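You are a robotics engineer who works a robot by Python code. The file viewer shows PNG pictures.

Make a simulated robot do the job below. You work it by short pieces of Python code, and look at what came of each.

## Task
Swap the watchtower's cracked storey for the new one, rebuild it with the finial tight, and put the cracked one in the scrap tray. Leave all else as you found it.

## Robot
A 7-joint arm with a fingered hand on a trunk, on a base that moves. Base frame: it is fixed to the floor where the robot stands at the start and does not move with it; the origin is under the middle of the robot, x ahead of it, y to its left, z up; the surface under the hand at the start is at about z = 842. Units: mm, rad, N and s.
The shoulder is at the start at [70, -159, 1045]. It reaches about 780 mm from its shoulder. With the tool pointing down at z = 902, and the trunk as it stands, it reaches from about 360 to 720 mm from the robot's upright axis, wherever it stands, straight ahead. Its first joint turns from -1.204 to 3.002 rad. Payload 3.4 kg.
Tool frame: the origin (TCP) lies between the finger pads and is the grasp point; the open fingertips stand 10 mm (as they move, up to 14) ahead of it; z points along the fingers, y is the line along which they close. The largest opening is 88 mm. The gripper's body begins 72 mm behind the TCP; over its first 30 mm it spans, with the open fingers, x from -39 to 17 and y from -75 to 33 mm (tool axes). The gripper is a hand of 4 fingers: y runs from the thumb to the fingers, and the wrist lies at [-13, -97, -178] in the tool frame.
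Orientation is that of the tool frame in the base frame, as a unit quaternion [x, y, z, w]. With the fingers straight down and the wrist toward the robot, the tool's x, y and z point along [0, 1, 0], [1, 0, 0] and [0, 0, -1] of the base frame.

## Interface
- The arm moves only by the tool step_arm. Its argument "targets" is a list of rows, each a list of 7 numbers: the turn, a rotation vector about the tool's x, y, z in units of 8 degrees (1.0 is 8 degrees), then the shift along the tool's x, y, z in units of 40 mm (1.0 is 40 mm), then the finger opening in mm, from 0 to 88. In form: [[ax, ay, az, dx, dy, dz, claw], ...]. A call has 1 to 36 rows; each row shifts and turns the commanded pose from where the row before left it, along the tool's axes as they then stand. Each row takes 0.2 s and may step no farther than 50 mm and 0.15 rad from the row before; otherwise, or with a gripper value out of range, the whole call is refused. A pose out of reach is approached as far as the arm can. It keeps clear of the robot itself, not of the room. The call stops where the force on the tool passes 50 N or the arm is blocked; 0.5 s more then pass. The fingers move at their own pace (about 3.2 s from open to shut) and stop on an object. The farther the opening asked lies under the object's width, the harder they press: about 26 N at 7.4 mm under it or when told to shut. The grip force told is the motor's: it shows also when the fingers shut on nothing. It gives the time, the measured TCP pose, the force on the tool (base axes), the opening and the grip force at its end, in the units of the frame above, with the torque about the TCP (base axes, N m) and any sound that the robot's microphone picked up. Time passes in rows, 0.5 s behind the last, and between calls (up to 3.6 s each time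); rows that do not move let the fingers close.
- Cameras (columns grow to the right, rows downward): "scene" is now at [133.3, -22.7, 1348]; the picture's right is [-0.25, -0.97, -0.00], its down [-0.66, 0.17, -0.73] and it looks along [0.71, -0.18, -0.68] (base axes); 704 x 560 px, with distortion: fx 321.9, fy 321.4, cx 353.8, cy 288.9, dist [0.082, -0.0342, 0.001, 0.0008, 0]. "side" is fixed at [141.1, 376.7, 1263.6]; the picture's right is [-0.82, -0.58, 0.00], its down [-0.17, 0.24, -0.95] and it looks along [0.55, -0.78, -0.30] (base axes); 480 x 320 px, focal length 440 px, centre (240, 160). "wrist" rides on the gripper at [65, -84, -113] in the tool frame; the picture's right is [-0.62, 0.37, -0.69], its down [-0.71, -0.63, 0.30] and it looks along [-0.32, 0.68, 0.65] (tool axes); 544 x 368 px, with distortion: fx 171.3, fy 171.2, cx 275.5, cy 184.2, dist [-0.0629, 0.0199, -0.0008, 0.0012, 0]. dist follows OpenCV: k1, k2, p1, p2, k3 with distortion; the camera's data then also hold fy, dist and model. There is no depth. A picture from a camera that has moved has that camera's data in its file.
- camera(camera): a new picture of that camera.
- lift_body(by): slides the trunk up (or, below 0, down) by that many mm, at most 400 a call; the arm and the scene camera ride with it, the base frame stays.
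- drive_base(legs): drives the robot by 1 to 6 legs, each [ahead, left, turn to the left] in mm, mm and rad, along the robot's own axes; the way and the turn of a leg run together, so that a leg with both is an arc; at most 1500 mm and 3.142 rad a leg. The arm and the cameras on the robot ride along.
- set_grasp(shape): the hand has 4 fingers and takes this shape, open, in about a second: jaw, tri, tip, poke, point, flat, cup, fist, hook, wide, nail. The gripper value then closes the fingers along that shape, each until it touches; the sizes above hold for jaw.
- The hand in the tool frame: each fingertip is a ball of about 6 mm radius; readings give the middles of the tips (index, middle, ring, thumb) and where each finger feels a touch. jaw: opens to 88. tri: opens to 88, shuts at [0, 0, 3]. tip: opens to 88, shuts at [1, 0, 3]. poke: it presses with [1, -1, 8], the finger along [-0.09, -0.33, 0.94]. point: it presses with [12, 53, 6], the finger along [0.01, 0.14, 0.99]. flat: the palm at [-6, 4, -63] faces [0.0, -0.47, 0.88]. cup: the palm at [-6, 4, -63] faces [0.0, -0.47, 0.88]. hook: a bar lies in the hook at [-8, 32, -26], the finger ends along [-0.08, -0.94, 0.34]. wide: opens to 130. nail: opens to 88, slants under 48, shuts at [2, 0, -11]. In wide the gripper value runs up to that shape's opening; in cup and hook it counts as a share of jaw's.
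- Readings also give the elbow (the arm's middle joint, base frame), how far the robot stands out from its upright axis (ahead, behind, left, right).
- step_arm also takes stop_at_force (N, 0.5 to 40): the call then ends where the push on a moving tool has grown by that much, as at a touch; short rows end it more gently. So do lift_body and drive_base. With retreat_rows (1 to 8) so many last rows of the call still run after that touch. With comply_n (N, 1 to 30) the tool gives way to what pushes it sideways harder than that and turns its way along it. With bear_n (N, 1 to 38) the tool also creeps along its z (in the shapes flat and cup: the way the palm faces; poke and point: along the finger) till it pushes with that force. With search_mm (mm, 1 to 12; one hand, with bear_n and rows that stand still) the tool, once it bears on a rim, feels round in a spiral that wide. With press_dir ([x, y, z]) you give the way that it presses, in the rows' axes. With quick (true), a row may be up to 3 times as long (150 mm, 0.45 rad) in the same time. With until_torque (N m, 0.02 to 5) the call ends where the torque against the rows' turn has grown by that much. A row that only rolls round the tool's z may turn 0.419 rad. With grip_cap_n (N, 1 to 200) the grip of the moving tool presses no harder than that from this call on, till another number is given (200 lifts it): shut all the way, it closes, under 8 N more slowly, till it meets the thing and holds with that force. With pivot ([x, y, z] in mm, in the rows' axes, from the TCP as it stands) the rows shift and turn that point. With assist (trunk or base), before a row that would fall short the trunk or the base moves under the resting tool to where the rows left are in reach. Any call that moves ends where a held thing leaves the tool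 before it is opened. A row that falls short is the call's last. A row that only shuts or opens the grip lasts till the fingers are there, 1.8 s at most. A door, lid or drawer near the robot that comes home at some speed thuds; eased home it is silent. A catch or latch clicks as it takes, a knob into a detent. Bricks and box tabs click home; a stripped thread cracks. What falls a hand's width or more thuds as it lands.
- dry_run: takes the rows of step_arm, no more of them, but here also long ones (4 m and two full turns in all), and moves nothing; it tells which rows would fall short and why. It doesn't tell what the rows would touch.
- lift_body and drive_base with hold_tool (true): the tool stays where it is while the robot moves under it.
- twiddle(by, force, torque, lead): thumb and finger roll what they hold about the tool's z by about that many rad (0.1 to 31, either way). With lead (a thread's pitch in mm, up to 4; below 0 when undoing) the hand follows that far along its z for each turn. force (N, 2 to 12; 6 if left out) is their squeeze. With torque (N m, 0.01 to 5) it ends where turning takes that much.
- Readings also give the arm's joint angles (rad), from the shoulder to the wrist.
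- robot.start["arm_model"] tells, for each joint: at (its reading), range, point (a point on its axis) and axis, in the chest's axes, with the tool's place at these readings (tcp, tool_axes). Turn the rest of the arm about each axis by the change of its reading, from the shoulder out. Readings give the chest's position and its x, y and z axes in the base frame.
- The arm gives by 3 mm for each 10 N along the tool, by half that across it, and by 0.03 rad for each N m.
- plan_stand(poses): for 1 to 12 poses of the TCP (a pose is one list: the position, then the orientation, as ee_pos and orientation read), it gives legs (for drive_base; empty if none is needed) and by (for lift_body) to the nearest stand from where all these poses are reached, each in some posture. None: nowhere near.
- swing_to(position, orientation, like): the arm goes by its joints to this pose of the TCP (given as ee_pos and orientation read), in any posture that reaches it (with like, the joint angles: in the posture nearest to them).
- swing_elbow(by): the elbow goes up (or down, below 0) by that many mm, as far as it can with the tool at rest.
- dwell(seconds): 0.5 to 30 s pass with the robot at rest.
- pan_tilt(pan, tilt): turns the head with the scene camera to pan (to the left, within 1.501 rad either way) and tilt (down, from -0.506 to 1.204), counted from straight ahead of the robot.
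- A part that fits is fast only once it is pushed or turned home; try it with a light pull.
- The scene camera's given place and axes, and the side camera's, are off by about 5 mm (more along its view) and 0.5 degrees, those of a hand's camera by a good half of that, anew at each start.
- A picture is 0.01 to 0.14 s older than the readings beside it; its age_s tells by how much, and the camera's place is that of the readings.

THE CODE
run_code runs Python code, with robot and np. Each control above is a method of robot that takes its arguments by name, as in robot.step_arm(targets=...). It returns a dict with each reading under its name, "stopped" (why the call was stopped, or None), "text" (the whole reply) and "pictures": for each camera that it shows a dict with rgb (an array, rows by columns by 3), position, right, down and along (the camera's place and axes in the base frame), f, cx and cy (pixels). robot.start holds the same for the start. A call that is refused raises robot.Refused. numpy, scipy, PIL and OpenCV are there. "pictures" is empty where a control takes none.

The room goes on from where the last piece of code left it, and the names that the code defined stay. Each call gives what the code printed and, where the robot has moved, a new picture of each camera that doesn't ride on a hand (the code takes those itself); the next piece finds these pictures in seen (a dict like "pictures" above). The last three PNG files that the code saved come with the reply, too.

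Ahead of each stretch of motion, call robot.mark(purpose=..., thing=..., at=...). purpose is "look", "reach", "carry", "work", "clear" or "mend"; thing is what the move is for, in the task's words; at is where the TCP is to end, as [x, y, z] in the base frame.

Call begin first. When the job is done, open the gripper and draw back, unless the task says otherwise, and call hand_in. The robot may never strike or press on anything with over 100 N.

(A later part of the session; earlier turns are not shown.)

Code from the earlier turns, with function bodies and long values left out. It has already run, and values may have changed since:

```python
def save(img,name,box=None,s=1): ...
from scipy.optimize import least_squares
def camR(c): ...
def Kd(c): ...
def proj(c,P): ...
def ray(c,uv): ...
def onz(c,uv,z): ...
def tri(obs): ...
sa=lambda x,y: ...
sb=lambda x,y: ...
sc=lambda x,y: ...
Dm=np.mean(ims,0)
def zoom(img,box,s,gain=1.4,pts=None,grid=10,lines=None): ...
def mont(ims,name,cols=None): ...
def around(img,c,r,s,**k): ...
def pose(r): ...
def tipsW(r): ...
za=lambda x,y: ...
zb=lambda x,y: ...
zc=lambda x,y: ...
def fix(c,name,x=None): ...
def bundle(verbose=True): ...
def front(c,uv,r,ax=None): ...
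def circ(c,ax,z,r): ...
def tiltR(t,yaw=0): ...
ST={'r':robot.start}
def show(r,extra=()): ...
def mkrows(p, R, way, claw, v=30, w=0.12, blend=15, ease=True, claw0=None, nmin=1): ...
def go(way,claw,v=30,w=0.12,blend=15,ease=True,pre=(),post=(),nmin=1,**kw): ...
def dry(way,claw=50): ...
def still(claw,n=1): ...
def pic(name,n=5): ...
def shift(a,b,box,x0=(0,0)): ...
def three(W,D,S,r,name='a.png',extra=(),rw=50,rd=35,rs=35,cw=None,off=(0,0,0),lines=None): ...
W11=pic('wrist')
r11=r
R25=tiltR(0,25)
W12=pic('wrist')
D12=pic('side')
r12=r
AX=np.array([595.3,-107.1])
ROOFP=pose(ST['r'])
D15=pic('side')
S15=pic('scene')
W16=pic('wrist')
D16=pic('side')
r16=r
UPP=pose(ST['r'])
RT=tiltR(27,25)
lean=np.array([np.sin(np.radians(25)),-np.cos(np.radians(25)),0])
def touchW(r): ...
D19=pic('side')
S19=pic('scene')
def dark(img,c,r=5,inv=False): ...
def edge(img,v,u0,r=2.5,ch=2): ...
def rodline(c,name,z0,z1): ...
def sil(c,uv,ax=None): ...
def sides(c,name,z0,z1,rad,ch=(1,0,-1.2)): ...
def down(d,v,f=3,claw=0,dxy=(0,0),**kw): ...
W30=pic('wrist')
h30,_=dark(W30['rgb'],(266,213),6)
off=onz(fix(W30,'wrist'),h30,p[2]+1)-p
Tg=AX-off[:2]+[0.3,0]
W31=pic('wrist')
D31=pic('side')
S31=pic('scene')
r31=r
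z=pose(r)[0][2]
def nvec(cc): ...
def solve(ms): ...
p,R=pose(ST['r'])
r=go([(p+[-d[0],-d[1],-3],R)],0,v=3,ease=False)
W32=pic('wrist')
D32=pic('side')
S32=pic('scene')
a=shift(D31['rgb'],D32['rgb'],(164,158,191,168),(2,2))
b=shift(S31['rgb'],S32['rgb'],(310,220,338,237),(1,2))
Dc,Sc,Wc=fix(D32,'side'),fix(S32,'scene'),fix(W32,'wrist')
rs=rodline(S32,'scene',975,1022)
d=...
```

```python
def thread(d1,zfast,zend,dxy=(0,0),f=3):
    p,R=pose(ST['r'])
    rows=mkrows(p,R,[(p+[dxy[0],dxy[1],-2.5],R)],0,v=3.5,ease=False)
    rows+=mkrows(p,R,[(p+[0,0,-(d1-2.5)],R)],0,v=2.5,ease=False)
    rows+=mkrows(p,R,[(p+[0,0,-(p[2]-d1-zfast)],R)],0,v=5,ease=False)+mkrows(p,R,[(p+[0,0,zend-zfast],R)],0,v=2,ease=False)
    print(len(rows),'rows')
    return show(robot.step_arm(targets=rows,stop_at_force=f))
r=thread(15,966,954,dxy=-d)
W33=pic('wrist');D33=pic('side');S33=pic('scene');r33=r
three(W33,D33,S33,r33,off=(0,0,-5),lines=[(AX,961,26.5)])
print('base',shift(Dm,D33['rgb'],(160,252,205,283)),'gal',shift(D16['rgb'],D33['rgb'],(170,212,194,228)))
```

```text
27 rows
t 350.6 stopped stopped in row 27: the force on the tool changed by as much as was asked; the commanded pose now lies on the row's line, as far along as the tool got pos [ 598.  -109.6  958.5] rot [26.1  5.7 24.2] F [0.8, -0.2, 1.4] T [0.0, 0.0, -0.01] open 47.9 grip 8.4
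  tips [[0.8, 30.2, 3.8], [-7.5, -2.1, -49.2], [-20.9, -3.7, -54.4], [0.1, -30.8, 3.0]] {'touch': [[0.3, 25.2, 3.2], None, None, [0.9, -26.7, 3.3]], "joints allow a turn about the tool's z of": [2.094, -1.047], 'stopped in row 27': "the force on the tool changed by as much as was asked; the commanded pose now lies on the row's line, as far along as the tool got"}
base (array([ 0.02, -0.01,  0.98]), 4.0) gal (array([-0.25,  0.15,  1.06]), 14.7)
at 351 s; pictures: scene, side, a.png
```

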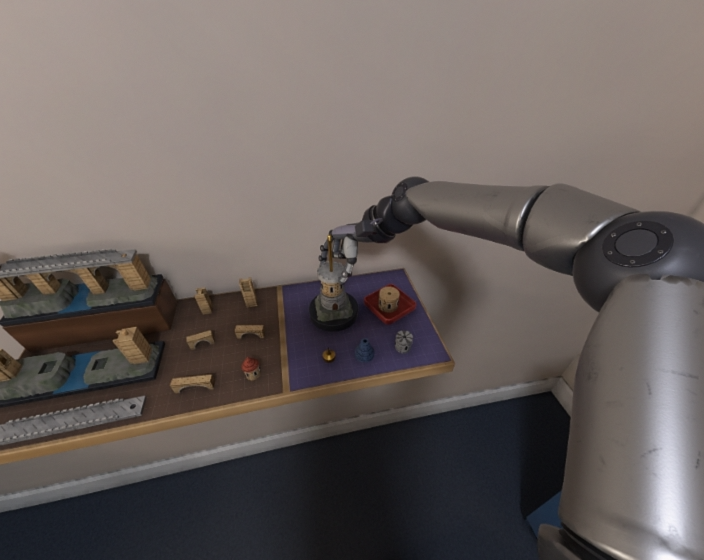

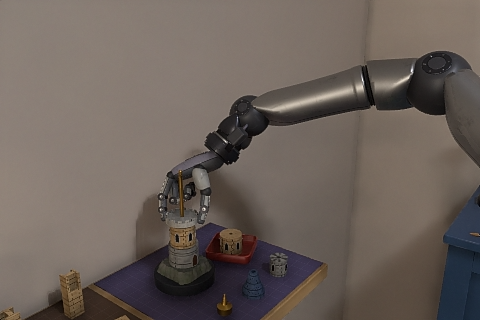

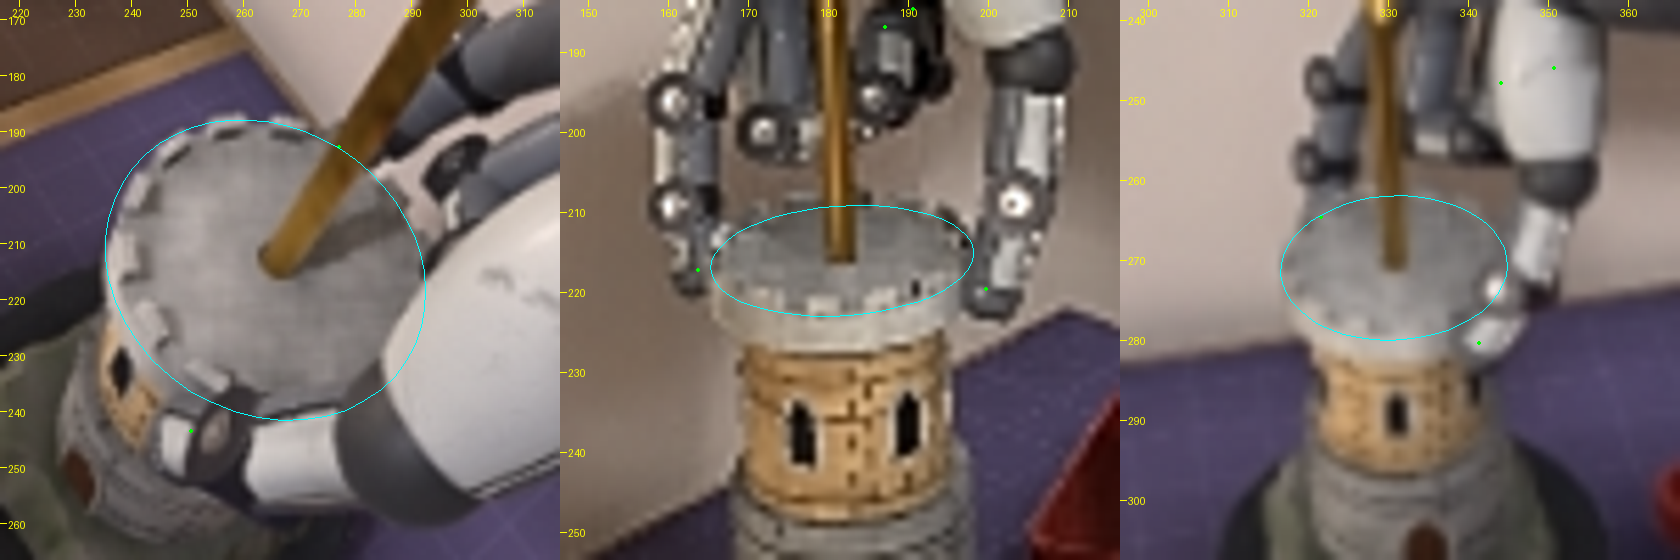

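```python
p,R=pose(ST['r'])
robot.mark(purpose='clear',thing='gallery',at=[490,-212,940])
r=go([(p+[0,0,20],RT),(p+lean*38+[0,0,34],RT),(p+lean*48+[-40,-19,30],tiltR(20,25)),((490,-212,940),tiltR(4,25))],72,v=25,blend=20,pre=still(70))
robot.mark(purpose='reach',thing='upper storey',at=list(UPP[0]))
show(robot.set_grasp(shape='tri'))
print('upper moved',shift(D19['rgb'],D33['rgb'],(270,253,287,276)))
r=go([((476.5,-218,920),R25),((476.5,-218,890),R25)],50,v=20)
W34=pic('wrist');D34=pic('side');S34=pic('scene');r34=r
three(W34,D34,S34,r34,off=(0,0,-10),lines=[((476.5,-218),872.5,15)])
h16,_=dark(W16['rgb'],(272,214),3);p16=pose(r16)[0];print(h16,onz(fix(W16,'wrist'),h16,p16[2]+6)-p16)
q=proj(fix(W34,'wrist'),[476.5,-218,872.5])[0];print(q)
mont([around(W34['rgb'],q,18,15,grid=5),around(W16['rgb'],h16,18,15,grid=5,pts=[h16])],'b.png')
```

```text
t 354.4 stopped None pos [ 488.2 -212.1  940.4] rot [ 4.1  1.  25.1] F [-0.3, -0.8, -0.9] T [-0.01, 0.01, -0.01] open 72.8 grip 0.1
  tips [[-0.1, 42.2, 2.6], [-7.8, -3.7, -39.9], [-20.9, -6.4, -47.2], [0.3, -43.1, 2.9]] {"joints allow a turn about the tool's z of": [1.222, -2.793]}
t 355.3 stopped None pos [ 488.2 -212.2  940.4] rot [ 4.   1.1 25.1] F [0.2, -0.3, 0.4] T [-0.02, -0.01, 0.0] open 78.7 grip 0.1
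  tips [[7.2, 50.1, 2.4], [-8.4, 42.8, 3.2], [-20.9, -6.4, -47.2], [0.8, -50.3, 0.9]] {}
upper moved (array([-0.01, -0.  ,  0.98]), 4.7)
t 356.9 stopped None pos [ 475.9 -218.2  889.3] rot [ 0.   0.  24.9] F [-0.3, -0.4, 0.2] T [-0.02, 0.01, -0.02] open 50.2 grip 0.1
  tips [[6.5, 31.0, 2.7], [-7.3, 30.5, 3.6], [-20.8, -6.1, -46.1], [0.1, -30.6, 2.6]] {"joints allow a turn about the tool's z of": [1.047, -3.142]}
[272.38282043 214.30043963] [-0.01663479  0.8491307   6.        ]
[257.24866164 218.44132907]
at 357 s; pictures: scene, side, a.png, b.png
```

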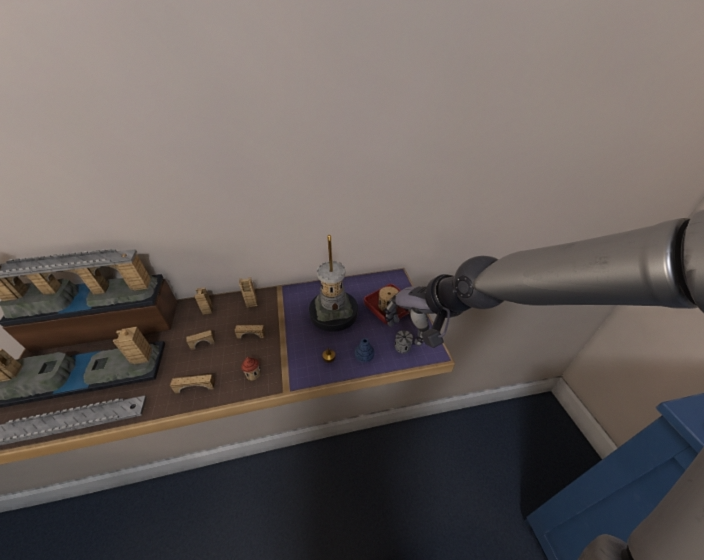

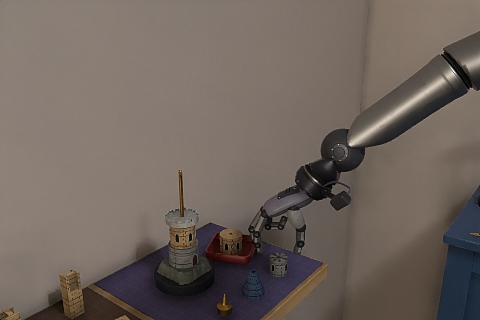

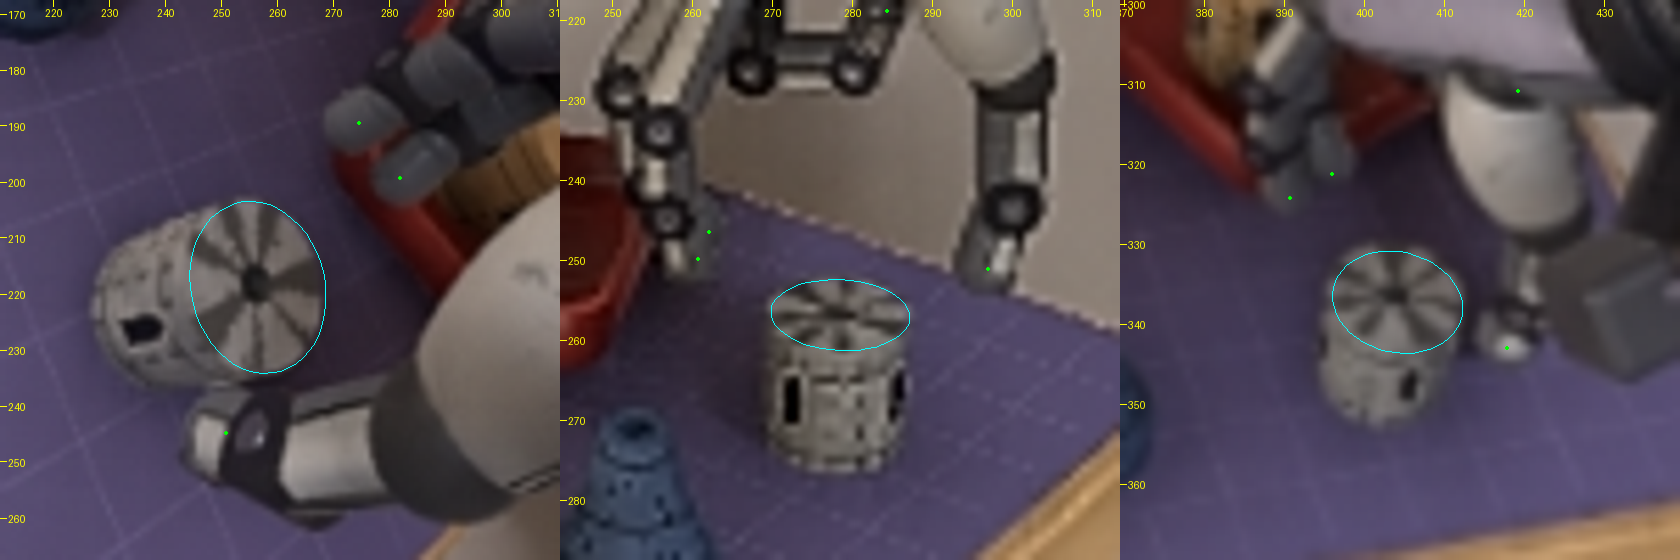

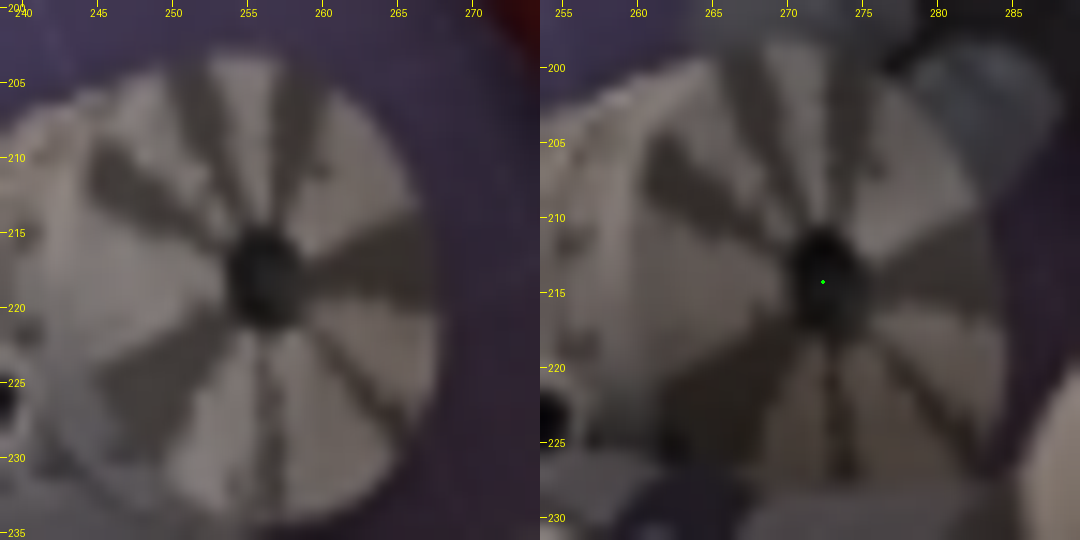

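```python
off=onz(fix(W16,'wrist'),(272.7,214.5),p16[2]+6)-p16
Hh=onz(fix(W34,'wrist'),(256.1,218.1),872.3);G=Hh-off;print(G)
r=go([(G,R25)],42,v=5,ease=False,stop_at_force=3)
assert r['stopped'] is None
r=show(robot.step_arm(targets=still(0,1),grip_cap_n=9))
W35=pic('wrist');r35=r
assert sum(t is not None for t in r['touch'])==3
p,R=pose(r)
h35,_=dark(W35['rgb'],(272,214),3);off=onz(fix(W35,'wrist'),h35,872.5)-p;print(h35,off)
Tg=AX-off[:2]+[0.3,0]
robot.mark(purpose='carry',thing='upper storey',at=[*Tg,984.5])
r=go([(p+[0,0,120],R),((535,-165,1090),R),((*Tg,1090),R),((*Tg,1073),R)],0,v=26,blend=25)
W36=pic('wrist');D36=pic('side');S36=pic('scene');r36=r
z=pose(r)[0][2]
three(W36,D36,S36,r36,off=(0,0,-15),lines=[(AX,z+6,15),(AX,z-23.5,15)])
print(dark(W36['rgb'],(272,214),3))
print('rod side',rodline(D36,'side',980,1028),'scene',rodline(S36,'scene',990,1026))
sides(D36,'side',z-23,z-10,15,ch=(1,0,-1));sides(S36,'scene',z-24,z-10,15,ch=(1,0,-1))
```

```text
[ 475.30270805 -217.69903997  866.3       ]
t 358.4 stopped None pos [ 476.3 -217.1  866. ] rot [-0.1 -0.1 24.9] F [-0.2, 0.5, 0.4] T [0.0, -0.02, 0.0] open 41.9 grip 0.1
  tips [[6.8, 26.7, 2.6], [-7.5, 27.3, 3.1], [-20.8, -6.1, -46.1], [0.4, -27.3, 3.1]] {"joints allow a turn about the tool's z of": [0.873, -3.142]}
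t 360.1 stopped None pos [ 476.1 -217.1  866. ] rot [ 0.   0.  24.9] F [1.5, -0.4, 0.6] T [0.03, 0.01, -0.02] open 22.8 grip 9.2
  tips [[8.0, 17.2, 3.0], [-6.9, 16.6, 3.1], [-20.7, -5.8, -51.1], [0.4, -20.7, 3.8]] {'mean force': [0.0, 0.02, 0.13], 'touch': [[6.6, 14.1, 3.8], [-6.1, 12.7, 3.8], None, [0.0, -16.5, 2.8]], "joints allow a turn about the tool's z of": [0.873, -3.142]}
[271.6288127  213.78769795] [-1.70507159 -0.33715856  6.5       ]
t 364.1 stopped None pos [ 597.5 -106.7 1071.4] rot [-0.1 -0.2 25.1] F [0.7, -0.6, -0.4] T [0.02, 0.0, 0.04] open 23.8 grip 9.3
  tips [[6.8, 17.1, 2.7], [-6.9, 16.6, 3.1], [-20.9, -4.0, -54.8], [0.4, -20.7, 3.8]] {'touch': [[5.8, 13.9, 2.7], [-6.1, 13.8, 2.7], None, [0.5, -16.6, 2.2]], "joints allow a turn about the tool's z of": [1.92, -1.047]}
(array([271.85482713, 213.81415241]), np.float64(26.040498442367607))
rod side (np.float64(-0.37), np.float64(5.22), array([-0.003, -0.458])) scene (np.float64(0.18), np.float64(4.96), array([-0.008, -0.024]))
side n [-0.726 -0.687]
  v 157 z 1061 L -15.1 R 13.6 mid -0.73 w 28.7 | L -12.0 R 11.7 mid -0.16 w 23.8
  v 158 z 1059 L -15.3 R 13.8 mid -0.71 w 29.1 | L -12.0 R 11.7 mid -0.16 w 23.7
  v 159 z 1058 L -15.6 R 14.1 mid -0.76 w 29.8 | L -12.1 R 11.9 mid -0.08 w 24.0
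  v 160 z 1056 L -15.5 R 14.1 mid -0.71 w 29.6 | L -12.3 R 12.5 mid 0.10 w 24.9
  v 161 z 1055 L -15.5 R 14.0 mid -0.76 w 29.5 | L -16.3 R 11.9 mid -2.18 w 28.2
  v 162 z 1053 L -17.1 R 14.2 mid -1.50 w 31.3 | L -16.6 R 12.5 mid -2.07 w 29.1
  v 163 z 1051 L -16.9 R 14.1 mid -1.37 w 31.0 | L -16.8 R 12.2 mid -2.27 w 29.0
  v 164 z 1050 L -16.6 R 13.9 mid -1.33 w 30.5 | L -16.8 R 12.5 mid -2.17 w 29.3
scene n [-0.171 -0.985]
  v 224 z 1061 L -15.6 R 17.4 mid 0.90 w 33.0 | L -12.3 R 17.9 mid 2.80 w 30.2
  v 225 z 1059 L -16.1 R 17.1 mid 0.48 w 33.2 | L -15.7 R 17.9 mid 1.10 w 33.6
  v 226 z 1057 L -15.5 R 17.1 mid 0.79 w 32.6 | L -15.5 R 17.6 mid 1.06 w 33.2
  v 227 z 1055 L -15.2 R 16.4 mid 0.59 w 31.5 | L -15.0 R 16.8 mid 0.90 w 31.8
  v 228 z 1053 L -16.0 R 15.0 mid -0.47 w 31.0 | L -12.3 R 15.0 mid 1.32 w 27.3
  v 229 z 1052 L -16.1 R 14.1 mid -0.97 w 30.2 | L -11.9 R 14.9 mid 1.50 w 26.8
  v 230 z 1050 L -15.2 R 13.7 mid -0.76 w 29.0 | L -14.8 R 14.7 mid -0.07 w 29.5
  v 231 z 1048 L -14.4 R 13.3 mid -0.58 w 27.7 | L -12.7 R 14.1 mid 0.70 w 26.7
at 364 s; pictures: scene, side, a.png
```

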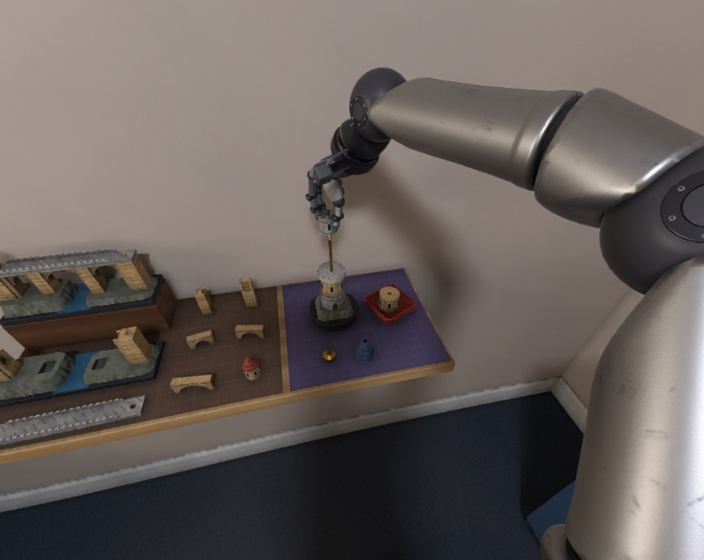

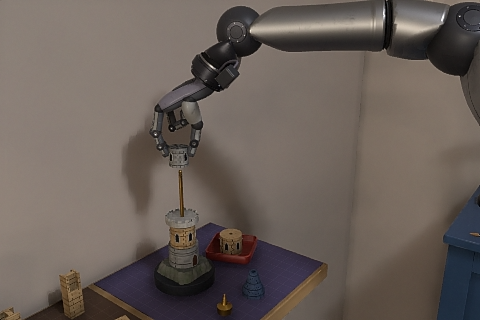

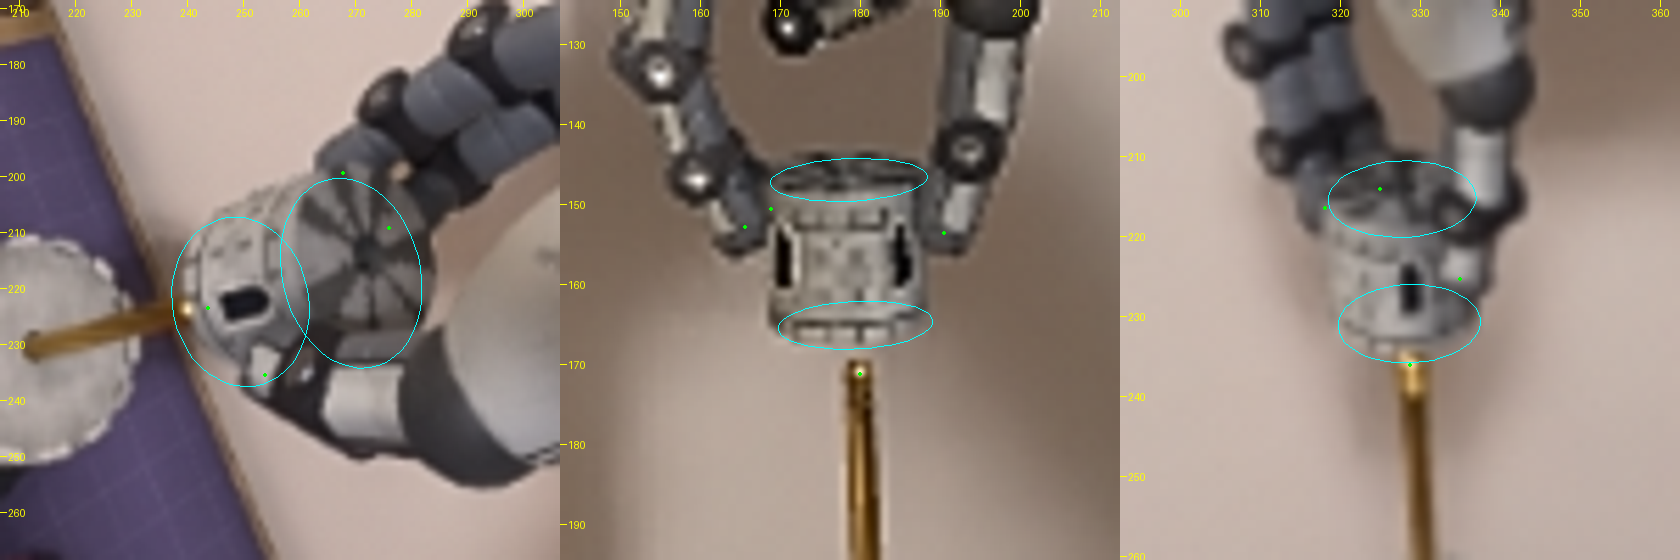

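```python
def wristrod(W,us):
    cc=fix(W,'wrist'); q=proj(cc,[[*AX,z] for z in np.linspace(940,1045,30)]); o=[]
    I=np.transpose(W['rgb'],(1,0,2))
    for u in us:
        v=np.interp(u,q[:,0],q[:,1]); vs=np.arange(int(v)-6,int(v)+7)
        pr=I[u,vs]; sat=(pr[:,0]-pr[:,2])/(pr[:,0]+pr[:,2]); wt=np.clip(sat-0.25,0,.2); v=(wt*vs).sum()/wt.sum()
        a=edge(I,u,v-2.3,1.6);b=edge(I,u,v+2.3,1.6)
        o.append(sil(cc,(u,(a+b)/2)))
    return np.array(o)
o=wristrod(W36,range(215,238,2));print(o.T)
Dc,Sc,Wc=fix(D36,'side'),fix(S36,'scene'),fix(W36,'wrist')
print(sil(Wc,(271.9,213.85)),nvec(Wc))
a=shift(D15['rgb'],D36['rgb'],(170,138,187,156),(0,11));b=shift(S15['rgb'],S36['rgb'],(320,212,335,226),(0,9));print(a,b)
a0=shift(D12['rgb'],D36['rgb'],(172,203,190,215),(-3,-54));print(a0, sil(Dc,np.array([181.3,209])),sil(Dc,np.array([181.3,209])+a0[0][:2]))
mont([zoom(D36['rgb'],(163,142,195,176),18,grid=5),zoom(S36['rgb'],(312,208,344,242),18,grid=5)],'a.png')
```

```text
[[-1.0800e+00 -1.0700e+00 -9.0000e-01 -8.3000e-01 -1.1300e+00 -1.0000e+00
  -1.0800e+00 -1.3300e+00 -1.1900e+00 -1.4500e+00 -1.1800e+00 -3.6000e-01]
 [ 9.7080e+02  9.7650e+02  9.8190e+02  9.8720e+02  9.9250e+02  9.9740e+02
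   1.0022e+03  1.0070e+03  1.0114e+03  1.0159e+03  1.0200e+03  1.0238e+03]]
(-2.07, 1080.7) [-0.2343828  -0.97214439]
(array([-0.78, 10.53,  1.  ]), 12.6) (array([-0.51,  8.42,  1.  ]), 7.5)
(array([ -2.99, -53.99,   1.  ]), 87.9) (-0.41, 973.2) (-1.08, 1064.4)
at 364 s; pictures: a.png
```

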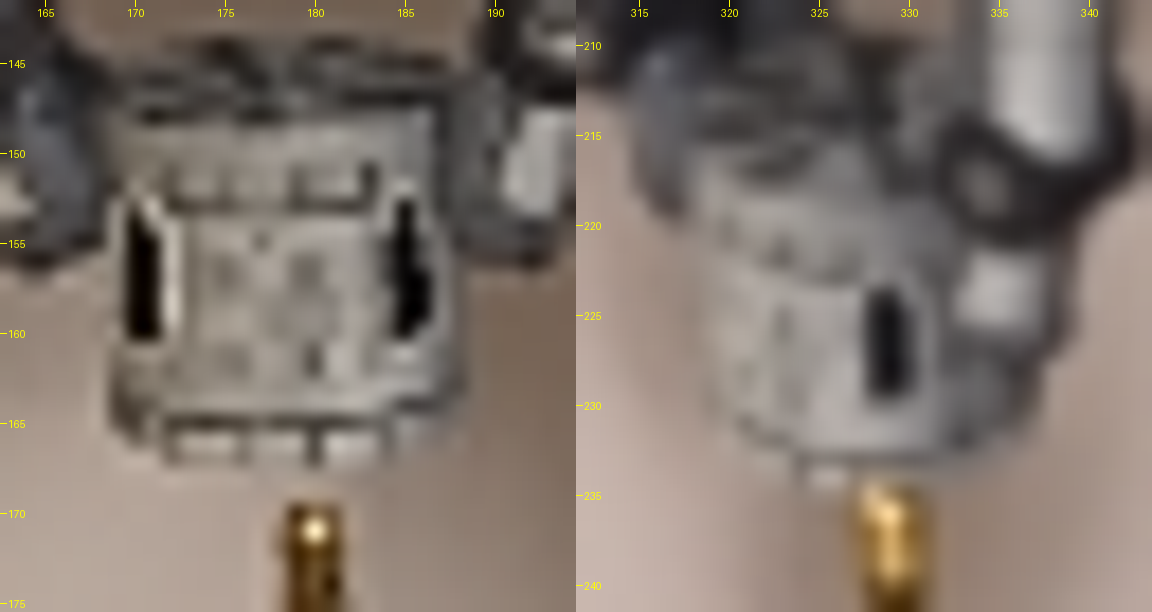

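```python
d=solve([(Dc,-1.25+.35,.3),(Sc,-0.8,.4),(Wc,-2.07+1.3,.3)])
r=thread(18,990,978,dxy=-d)
W37=pic('wrist');D37=pic('side');S37=pic('scene');r37=r
three(W37,D37,S37,r37,off=(0,0,5),rd=45,lines=[(AX,990.5,15)])
print('base',shift(Dm,D37['rgb'],(160,252,205,283)),'upper',shift(D12['rgb'],D37['rgb'],(172,203,190,218)))
```

```text
meas [-0.9, -0.8, -0.77] offset [0.6  0.67] res [0.0, 0.04, -0.02]
27 rows
t 370.2 stopped stopped in row 27: the force on the tool changed by as much as was asked; the commanded pose now lies on the row's line, as far along as the tool got pos [ 597.3 -107.1  983.1] rot [-0.1 -0.2 25.1] F [-0.4, -0.7, -0.2] T [0.0, 0.04, -0.01] open 24.6 grip 9.2
  tips [[7.0, 17.7, 2.8], [-6.9, 16.6, 3.1], [-20.9, -4.0, -54.8], [1.2, -19.5, 3.2]] {'touch': [[6.1, 14.2, 2.9], [-6.0, 13.0, 2.4], None, [-0.1, -16.4, 2.4]], "joints allow a turn about the tool's z of": [1.396, -1.222], 'stopped in row 27': "the force on the tool changed by as much as was asked; the commanded pose now lies on the row's line, as far along as the tool got"}
base (array([ 0.03, -0.02,  0.98]), 3.5) upper (array([-0.94, -0.  ,  1.03]), 11.8)
at 370 s; pictures: scene, side, a.png
```

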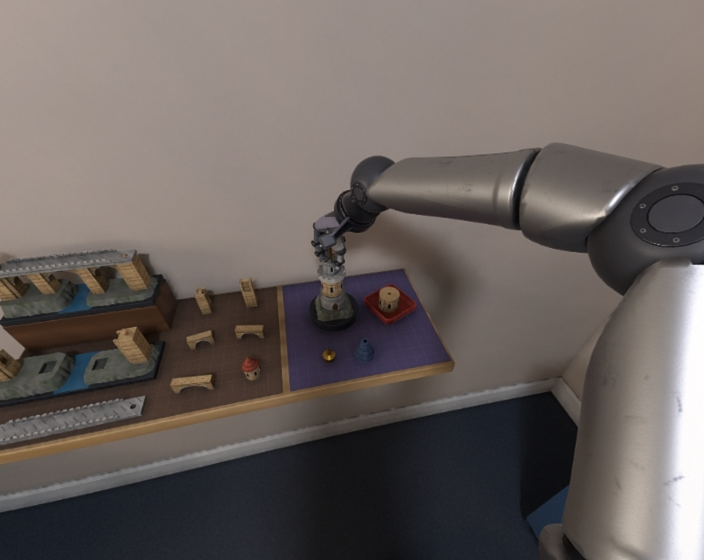

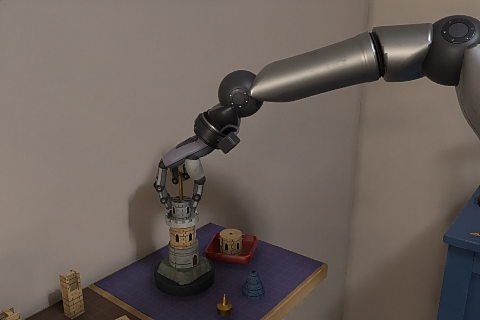

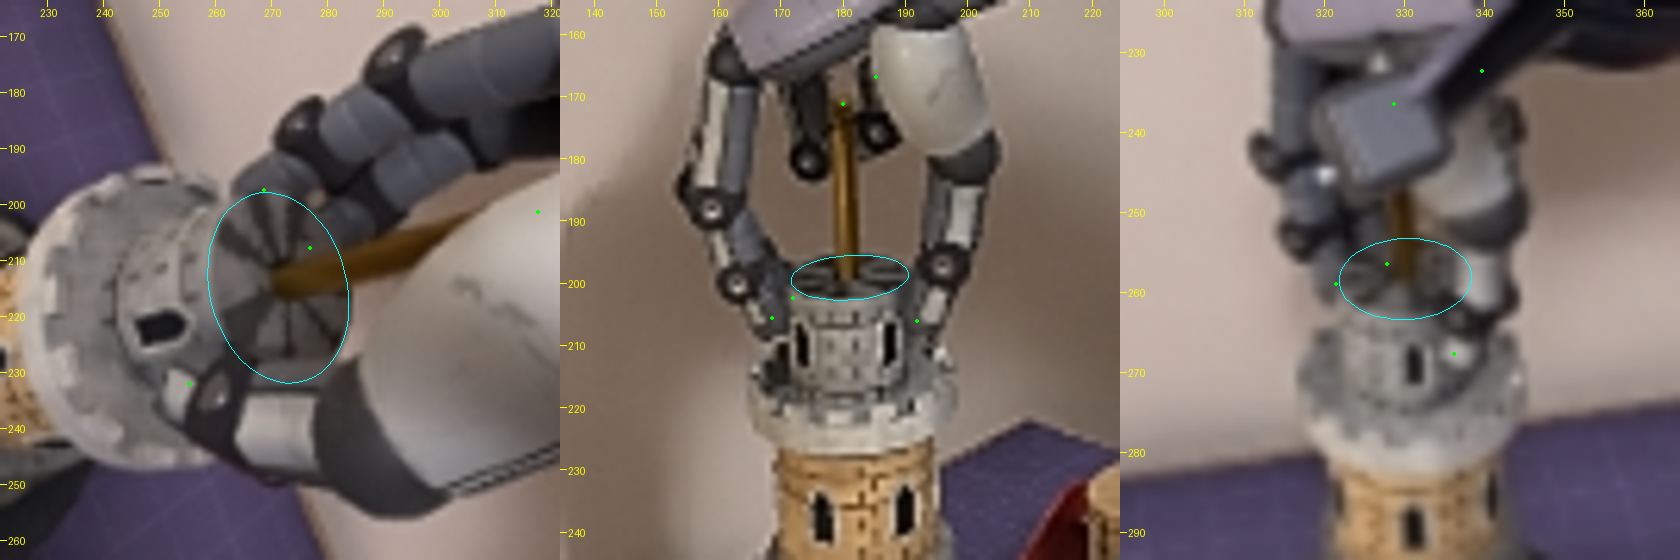

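```python
p,R=pose(ST['r'])
robot.mark(purpose='clear',thing='upper storey',at=[p[0],p[1],1068])
r=show(robot.step_arm(targets=still(50)))
robot.mark(purpose='reach',thing='roof',at=list(ROOFP[0]))
RP=np.array([476.5,-140])
r=go([((p[0],p[1],1070),R25),((530,-124,1066),R25),((*RP,985),R25),((*RP,880),R25)],52,v=28,blend=22)
W38=pic('wrist');D38=pic('side');S38=pic('scene');r38=r
three(W38,D38,S38,r38,off=(0,0,-10),lines=[(RP,883.3,7),(RP,843,18)])
q=proj(fix(W38,'wrist'),[*RP,883])[0];print(q)
mont([around(W38['rgb'],q,18,15,grid=5,gain=2),around(W12['rgb'],(293,209),18,15,grid=5,gain=2),around(W11['rgb'],(293,209),18,15,grid=5,gain=2)],'b.png')
```

```text
t 371.5 stopped None pos [ 597.4 -107.1  983. ] rot [-0.1 -0.2 25.1] F [0.3, -1.1, 0.3] T [-0.01, 0.01, 0.01] open 49.3 grip 0.0
  tips [[8.0, 32.3, 2.7], [-6.5, 30.5, 2.4], [-21.4, -5.3, -46.9], [0.2, -32.9, 2.9]] {'mean force': [0.01, 0.02, 0.08], "joints allow a turn about the tool's z of": [1.396, -1.222]}
t 375.0 stopped None pos [ 475.  -140.3  880.1] rot [-0.1 -0.2 25.1] F [0.0, 0.0, -0.5] T [0.0, 0.01, -0.01] open 51.3 grip 0.1
  tips [[7.5, 31.7, 2.5], [-7.1, 32.2, 3.1], [-21.4, -5.3, -46.9], [0.2, -32.9, 2.9]] {"joints allow a turn about the tool's z of": [0.698, -3.316]}
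[269.64574797 215.10470573]
at 375 s; pictures: scene, side, a.png, b.png
```

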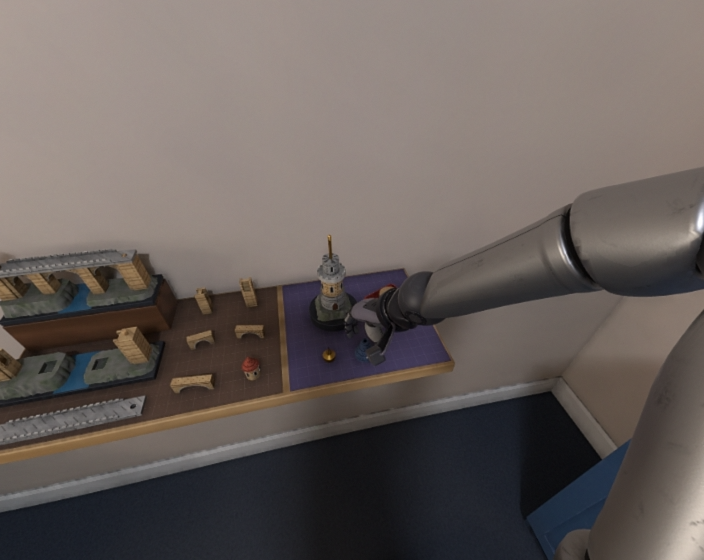

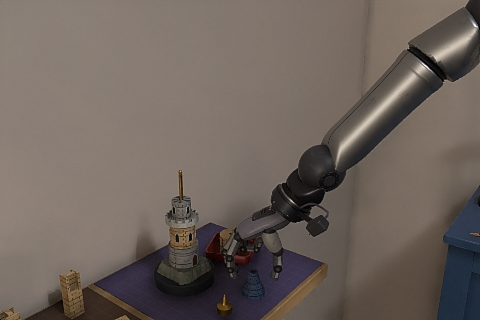

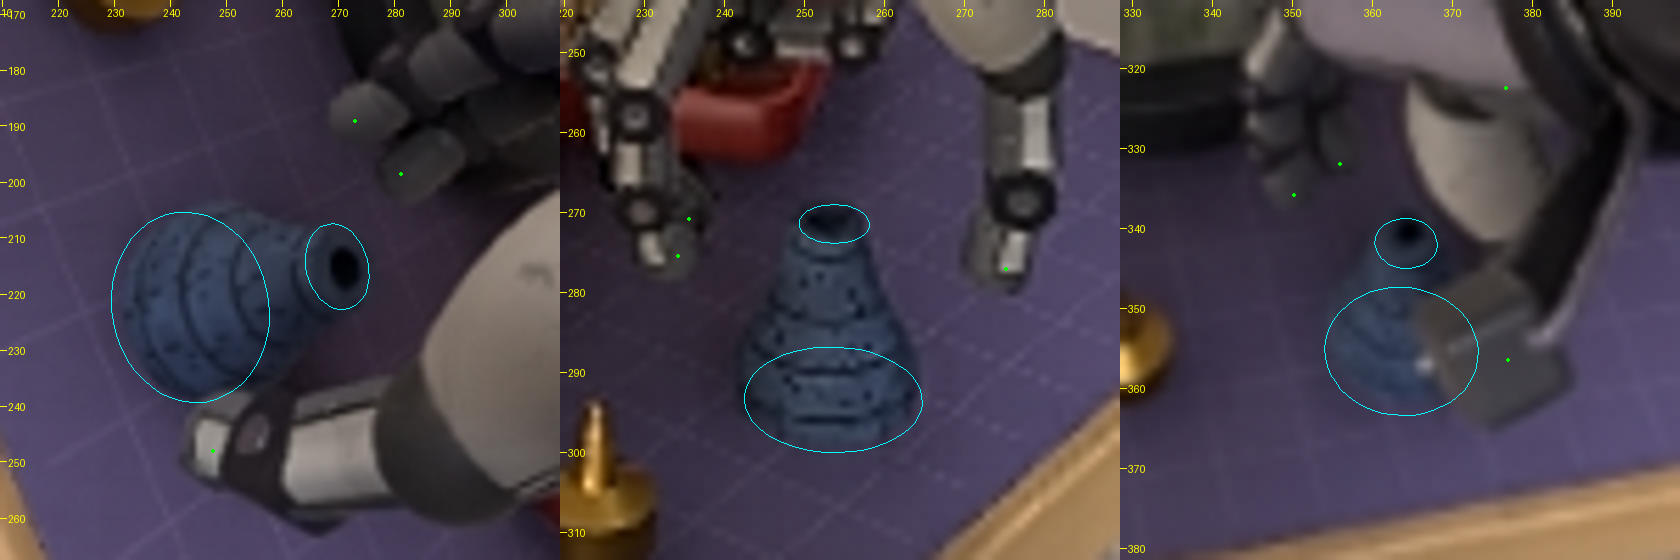

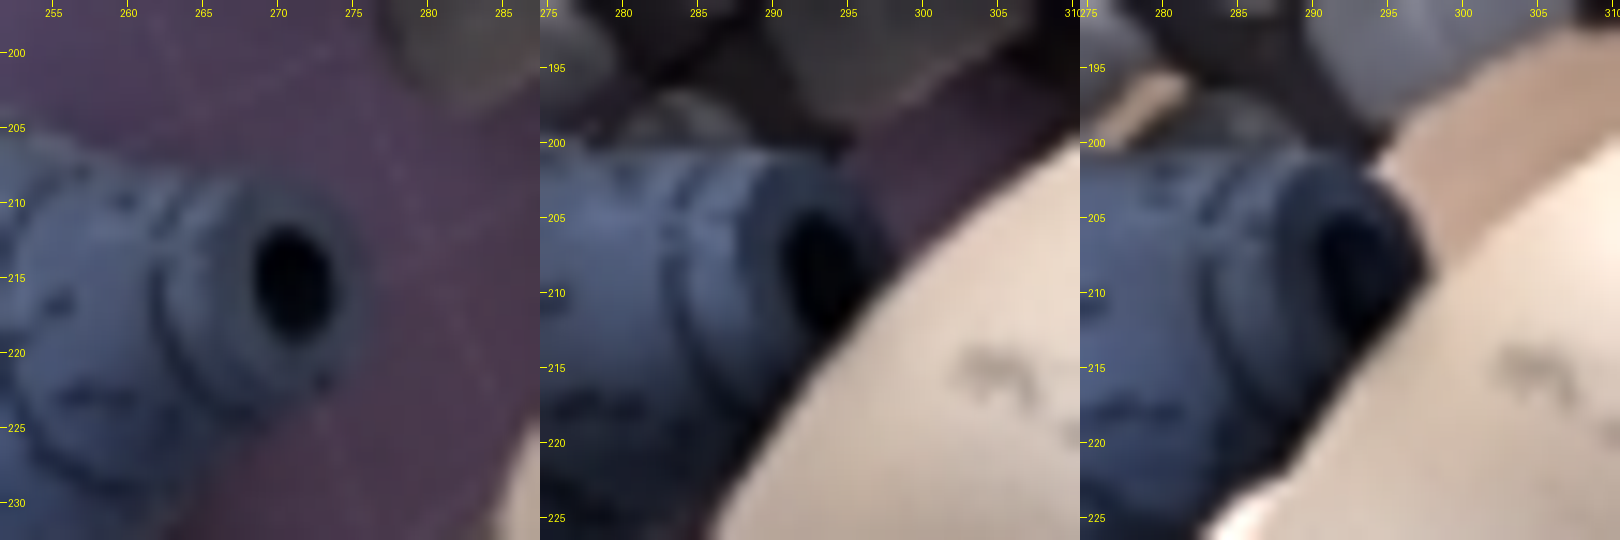

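```python
p11=pose(r11)[0];off=onz(fix(W11,'wrist'),(293.3,209.3),p11[2]+32)-p11;print(off)
Hh=onz(fix(W38,'wrist'),(271.0,215.5),883.3);G=Hh-off;G[2]=852.2;print(G)
p,R=pose(ST['r'])
rows=mkrows(p,R,[(G+[0,0,6],R)],46,v=5,ease=False)+mkrows(p,R,[(p+[0,0,-6],R)],46,v=2,ease=False)
r=show(robot.step_arm(targets=rows,stop_at_force=2))
assert pose(r)[0][2]<855.5
W39a=pic('wrist');D39a=pic('side')
print('hand vs set-down',shift(D12['rgb'],D39a['rgb'],(232,232,262,250)))
mont([zoom(W39a['rgb'],(235,180,310,255),8,grid=5,gain=2),zoom(W12['rgb'],(235,180,310,255),8,grid=5,gain=2),zoom(D39a['rgb'],(218,240,290,310),8,grid=5,gain=2),zoom(D12['rgb'],(218,240,290,310),8,grid=5,gain=2)],'b.png',2)
```

```text
[-3.87910267  1.21812764 32.        ]
[ 481.44452911 -142.14548086  852.2       ]
t 377.0 stopped None pos [ 480.9 -141.3  852.4] rot [-0.1 -0.2 25.1] F [-1.3, -0.1, -0.6] T [0.01, -0.01, 0.03] open 45.3 grip 0.0
  tips [[7.1, 29.2, 2.7], [-7.0, 28.9, 1.8], [-20.8, -5.6, -46.2], [0.0, -29.1, 3.1]] {"joints allow a turn about the tool's z of": [0.524, 0.0]}
hand vs set-down (array([-1.21, -1.86,  0.98]), 13.9)
at 377 s; pictures: scene, side, b.png
```

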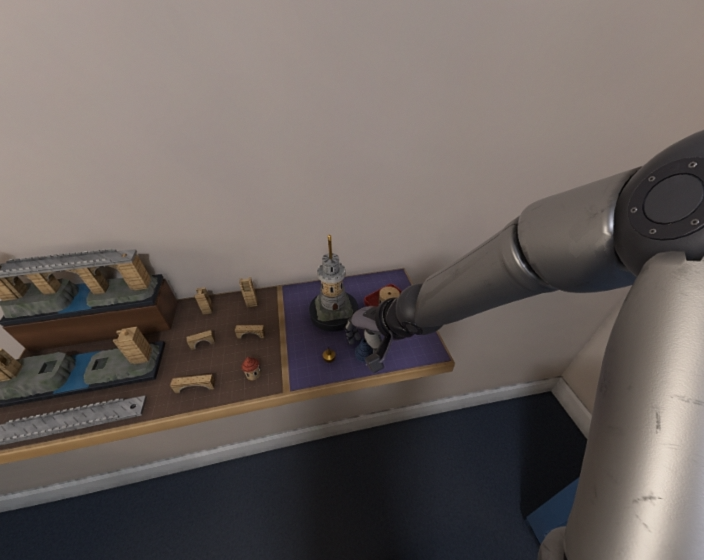

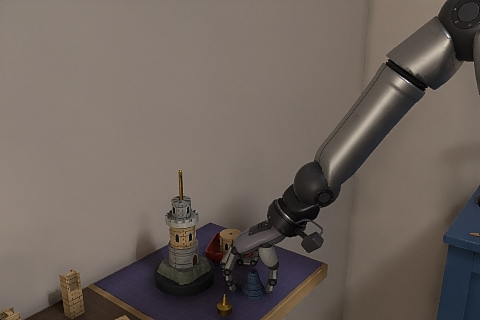

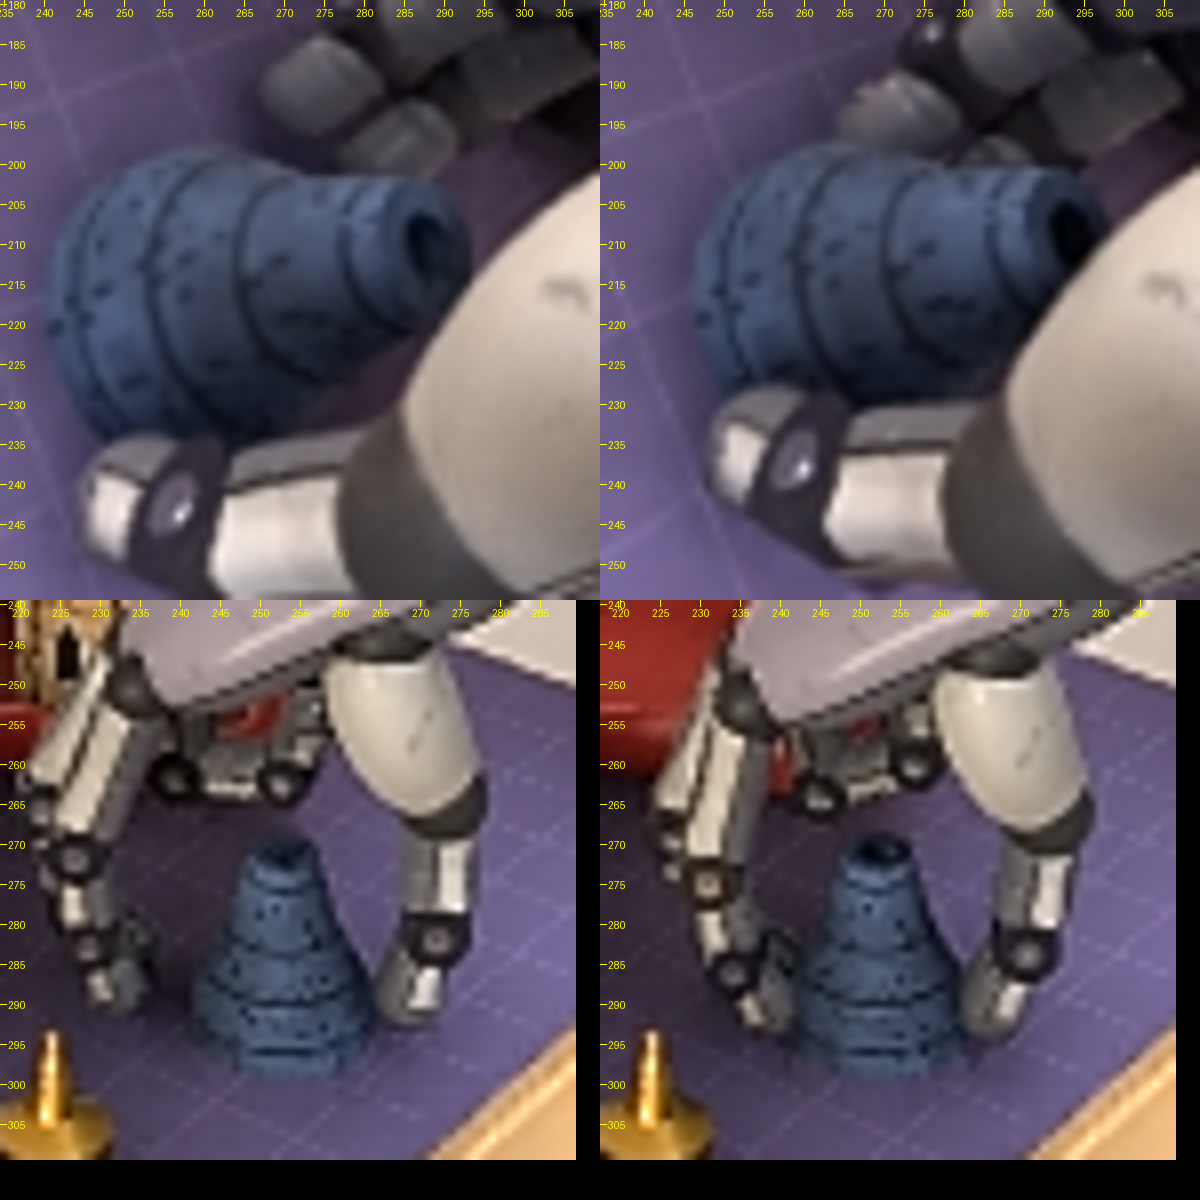

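```python
aw=shift(W12['rgb'],W39a['rgb'],(250,203,288,224),(-5.7,1.2));ad=shift(D12['rgb'],D39a['rgb'],(232,232,262,250));print(aw,ad)
Wc,Dc=fix(W12,'wrist'),fix(D12,'side');p12=pose(r12)[0]
Xo=p12+[0,0,10];Xh=p12+[0,15,75]
f=lambda d:np.r_[proj(Wc,Xo-d)[0]-proj(Wc,Xo)[0]-aw[0][:2]/1.08,proj(Dc,Xh+d)[0]-proj(Dc,Xh)[0]-ad[0][:2]]
s=least_squares(f,[1,1,1.]);print(s.x,s.fun)
d=s.x.copy(); assert np.linalg.norm(d)<7
p,R=pose(ST['r'])
r=go([(p-[d[0],d[1],min(max(d[2],0),1)],R)],46,v=6,ease=False)
r=show(robot.step_arm(targets=still(0,1),grip_cap_n=8))
W39=pic('wrist');D39=pic('side');r39=r
print(shift(W12['rgb'],W39['rgb'],(250,203,288,224)),touchW(r))
mont([zoom(W39['rgb'],(235,180,310,255),8,grid=5,gain=2),zoom(D39['rgb'],(218,240,290,310),8,grid=5,gain=2)],'b.png',2)
```

```text
(array([-5.95,  1.33,  0.96]), 2.9) (array([-1.21, -1.86,  0.98]), 13.9)
[ 3.89128273 -1.17999537  2.3250351 ] [ 0.35014343 -0.1811981  -0.45564915 -0.52859748]
t 377.8 stopped None pos [ 479.  -140.6  852.1] rot [-0.1 -0.2 25.1] F [0.9, -0.9, 1.0] T [0.01, 0.01, 0.01] open 45.4 grip 0.1
  tips [[7.1, 29.2, 2.7], [-7.0, 28.9, 1.8], [-20.8, -5.6, -46.2], [0.0, -29.1, 3.1]] {'touch': [None, [-11.0, 28.1, 10.2], None, [4.6, -32.7, 10.5]], "joints allow a turn about the tool's z of": [0.524, 0.0]}
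t 379.4 stopped None pos [ 478.7 -140.6  852.2] rot [-0.1 -0.2 25.1] F [0.5, 0.3, 1.2] T [0.04, -0.04, 0.02] open 30.2 grip 7.8
  tips [[6.1, 19.7, 4.0], [-7.3, 19.1, 2.5], [-21.7, -6.4, -51.9], [0.2, -23.7, 2.5]] {'mean force': [-0.15, -0.01, 1.56], 'touch': [[6.9, 17.6, 5.0], [-5.6, 16.0, 3.1], None, [1.1, -20.9, 2.2]], "joints allow a turn about the tool's z of": [0.524, 0.0]}
(array([-1.35, -0.1 ,  1.  ]), 1.8) [array([ 491.7, -126.9,  847.3]), array([ 495.6, -138.9,  849.2]), None, array([ 459.3, -148.5,  849.9])]
at 379 s; pictures: scene, side, b.png
```

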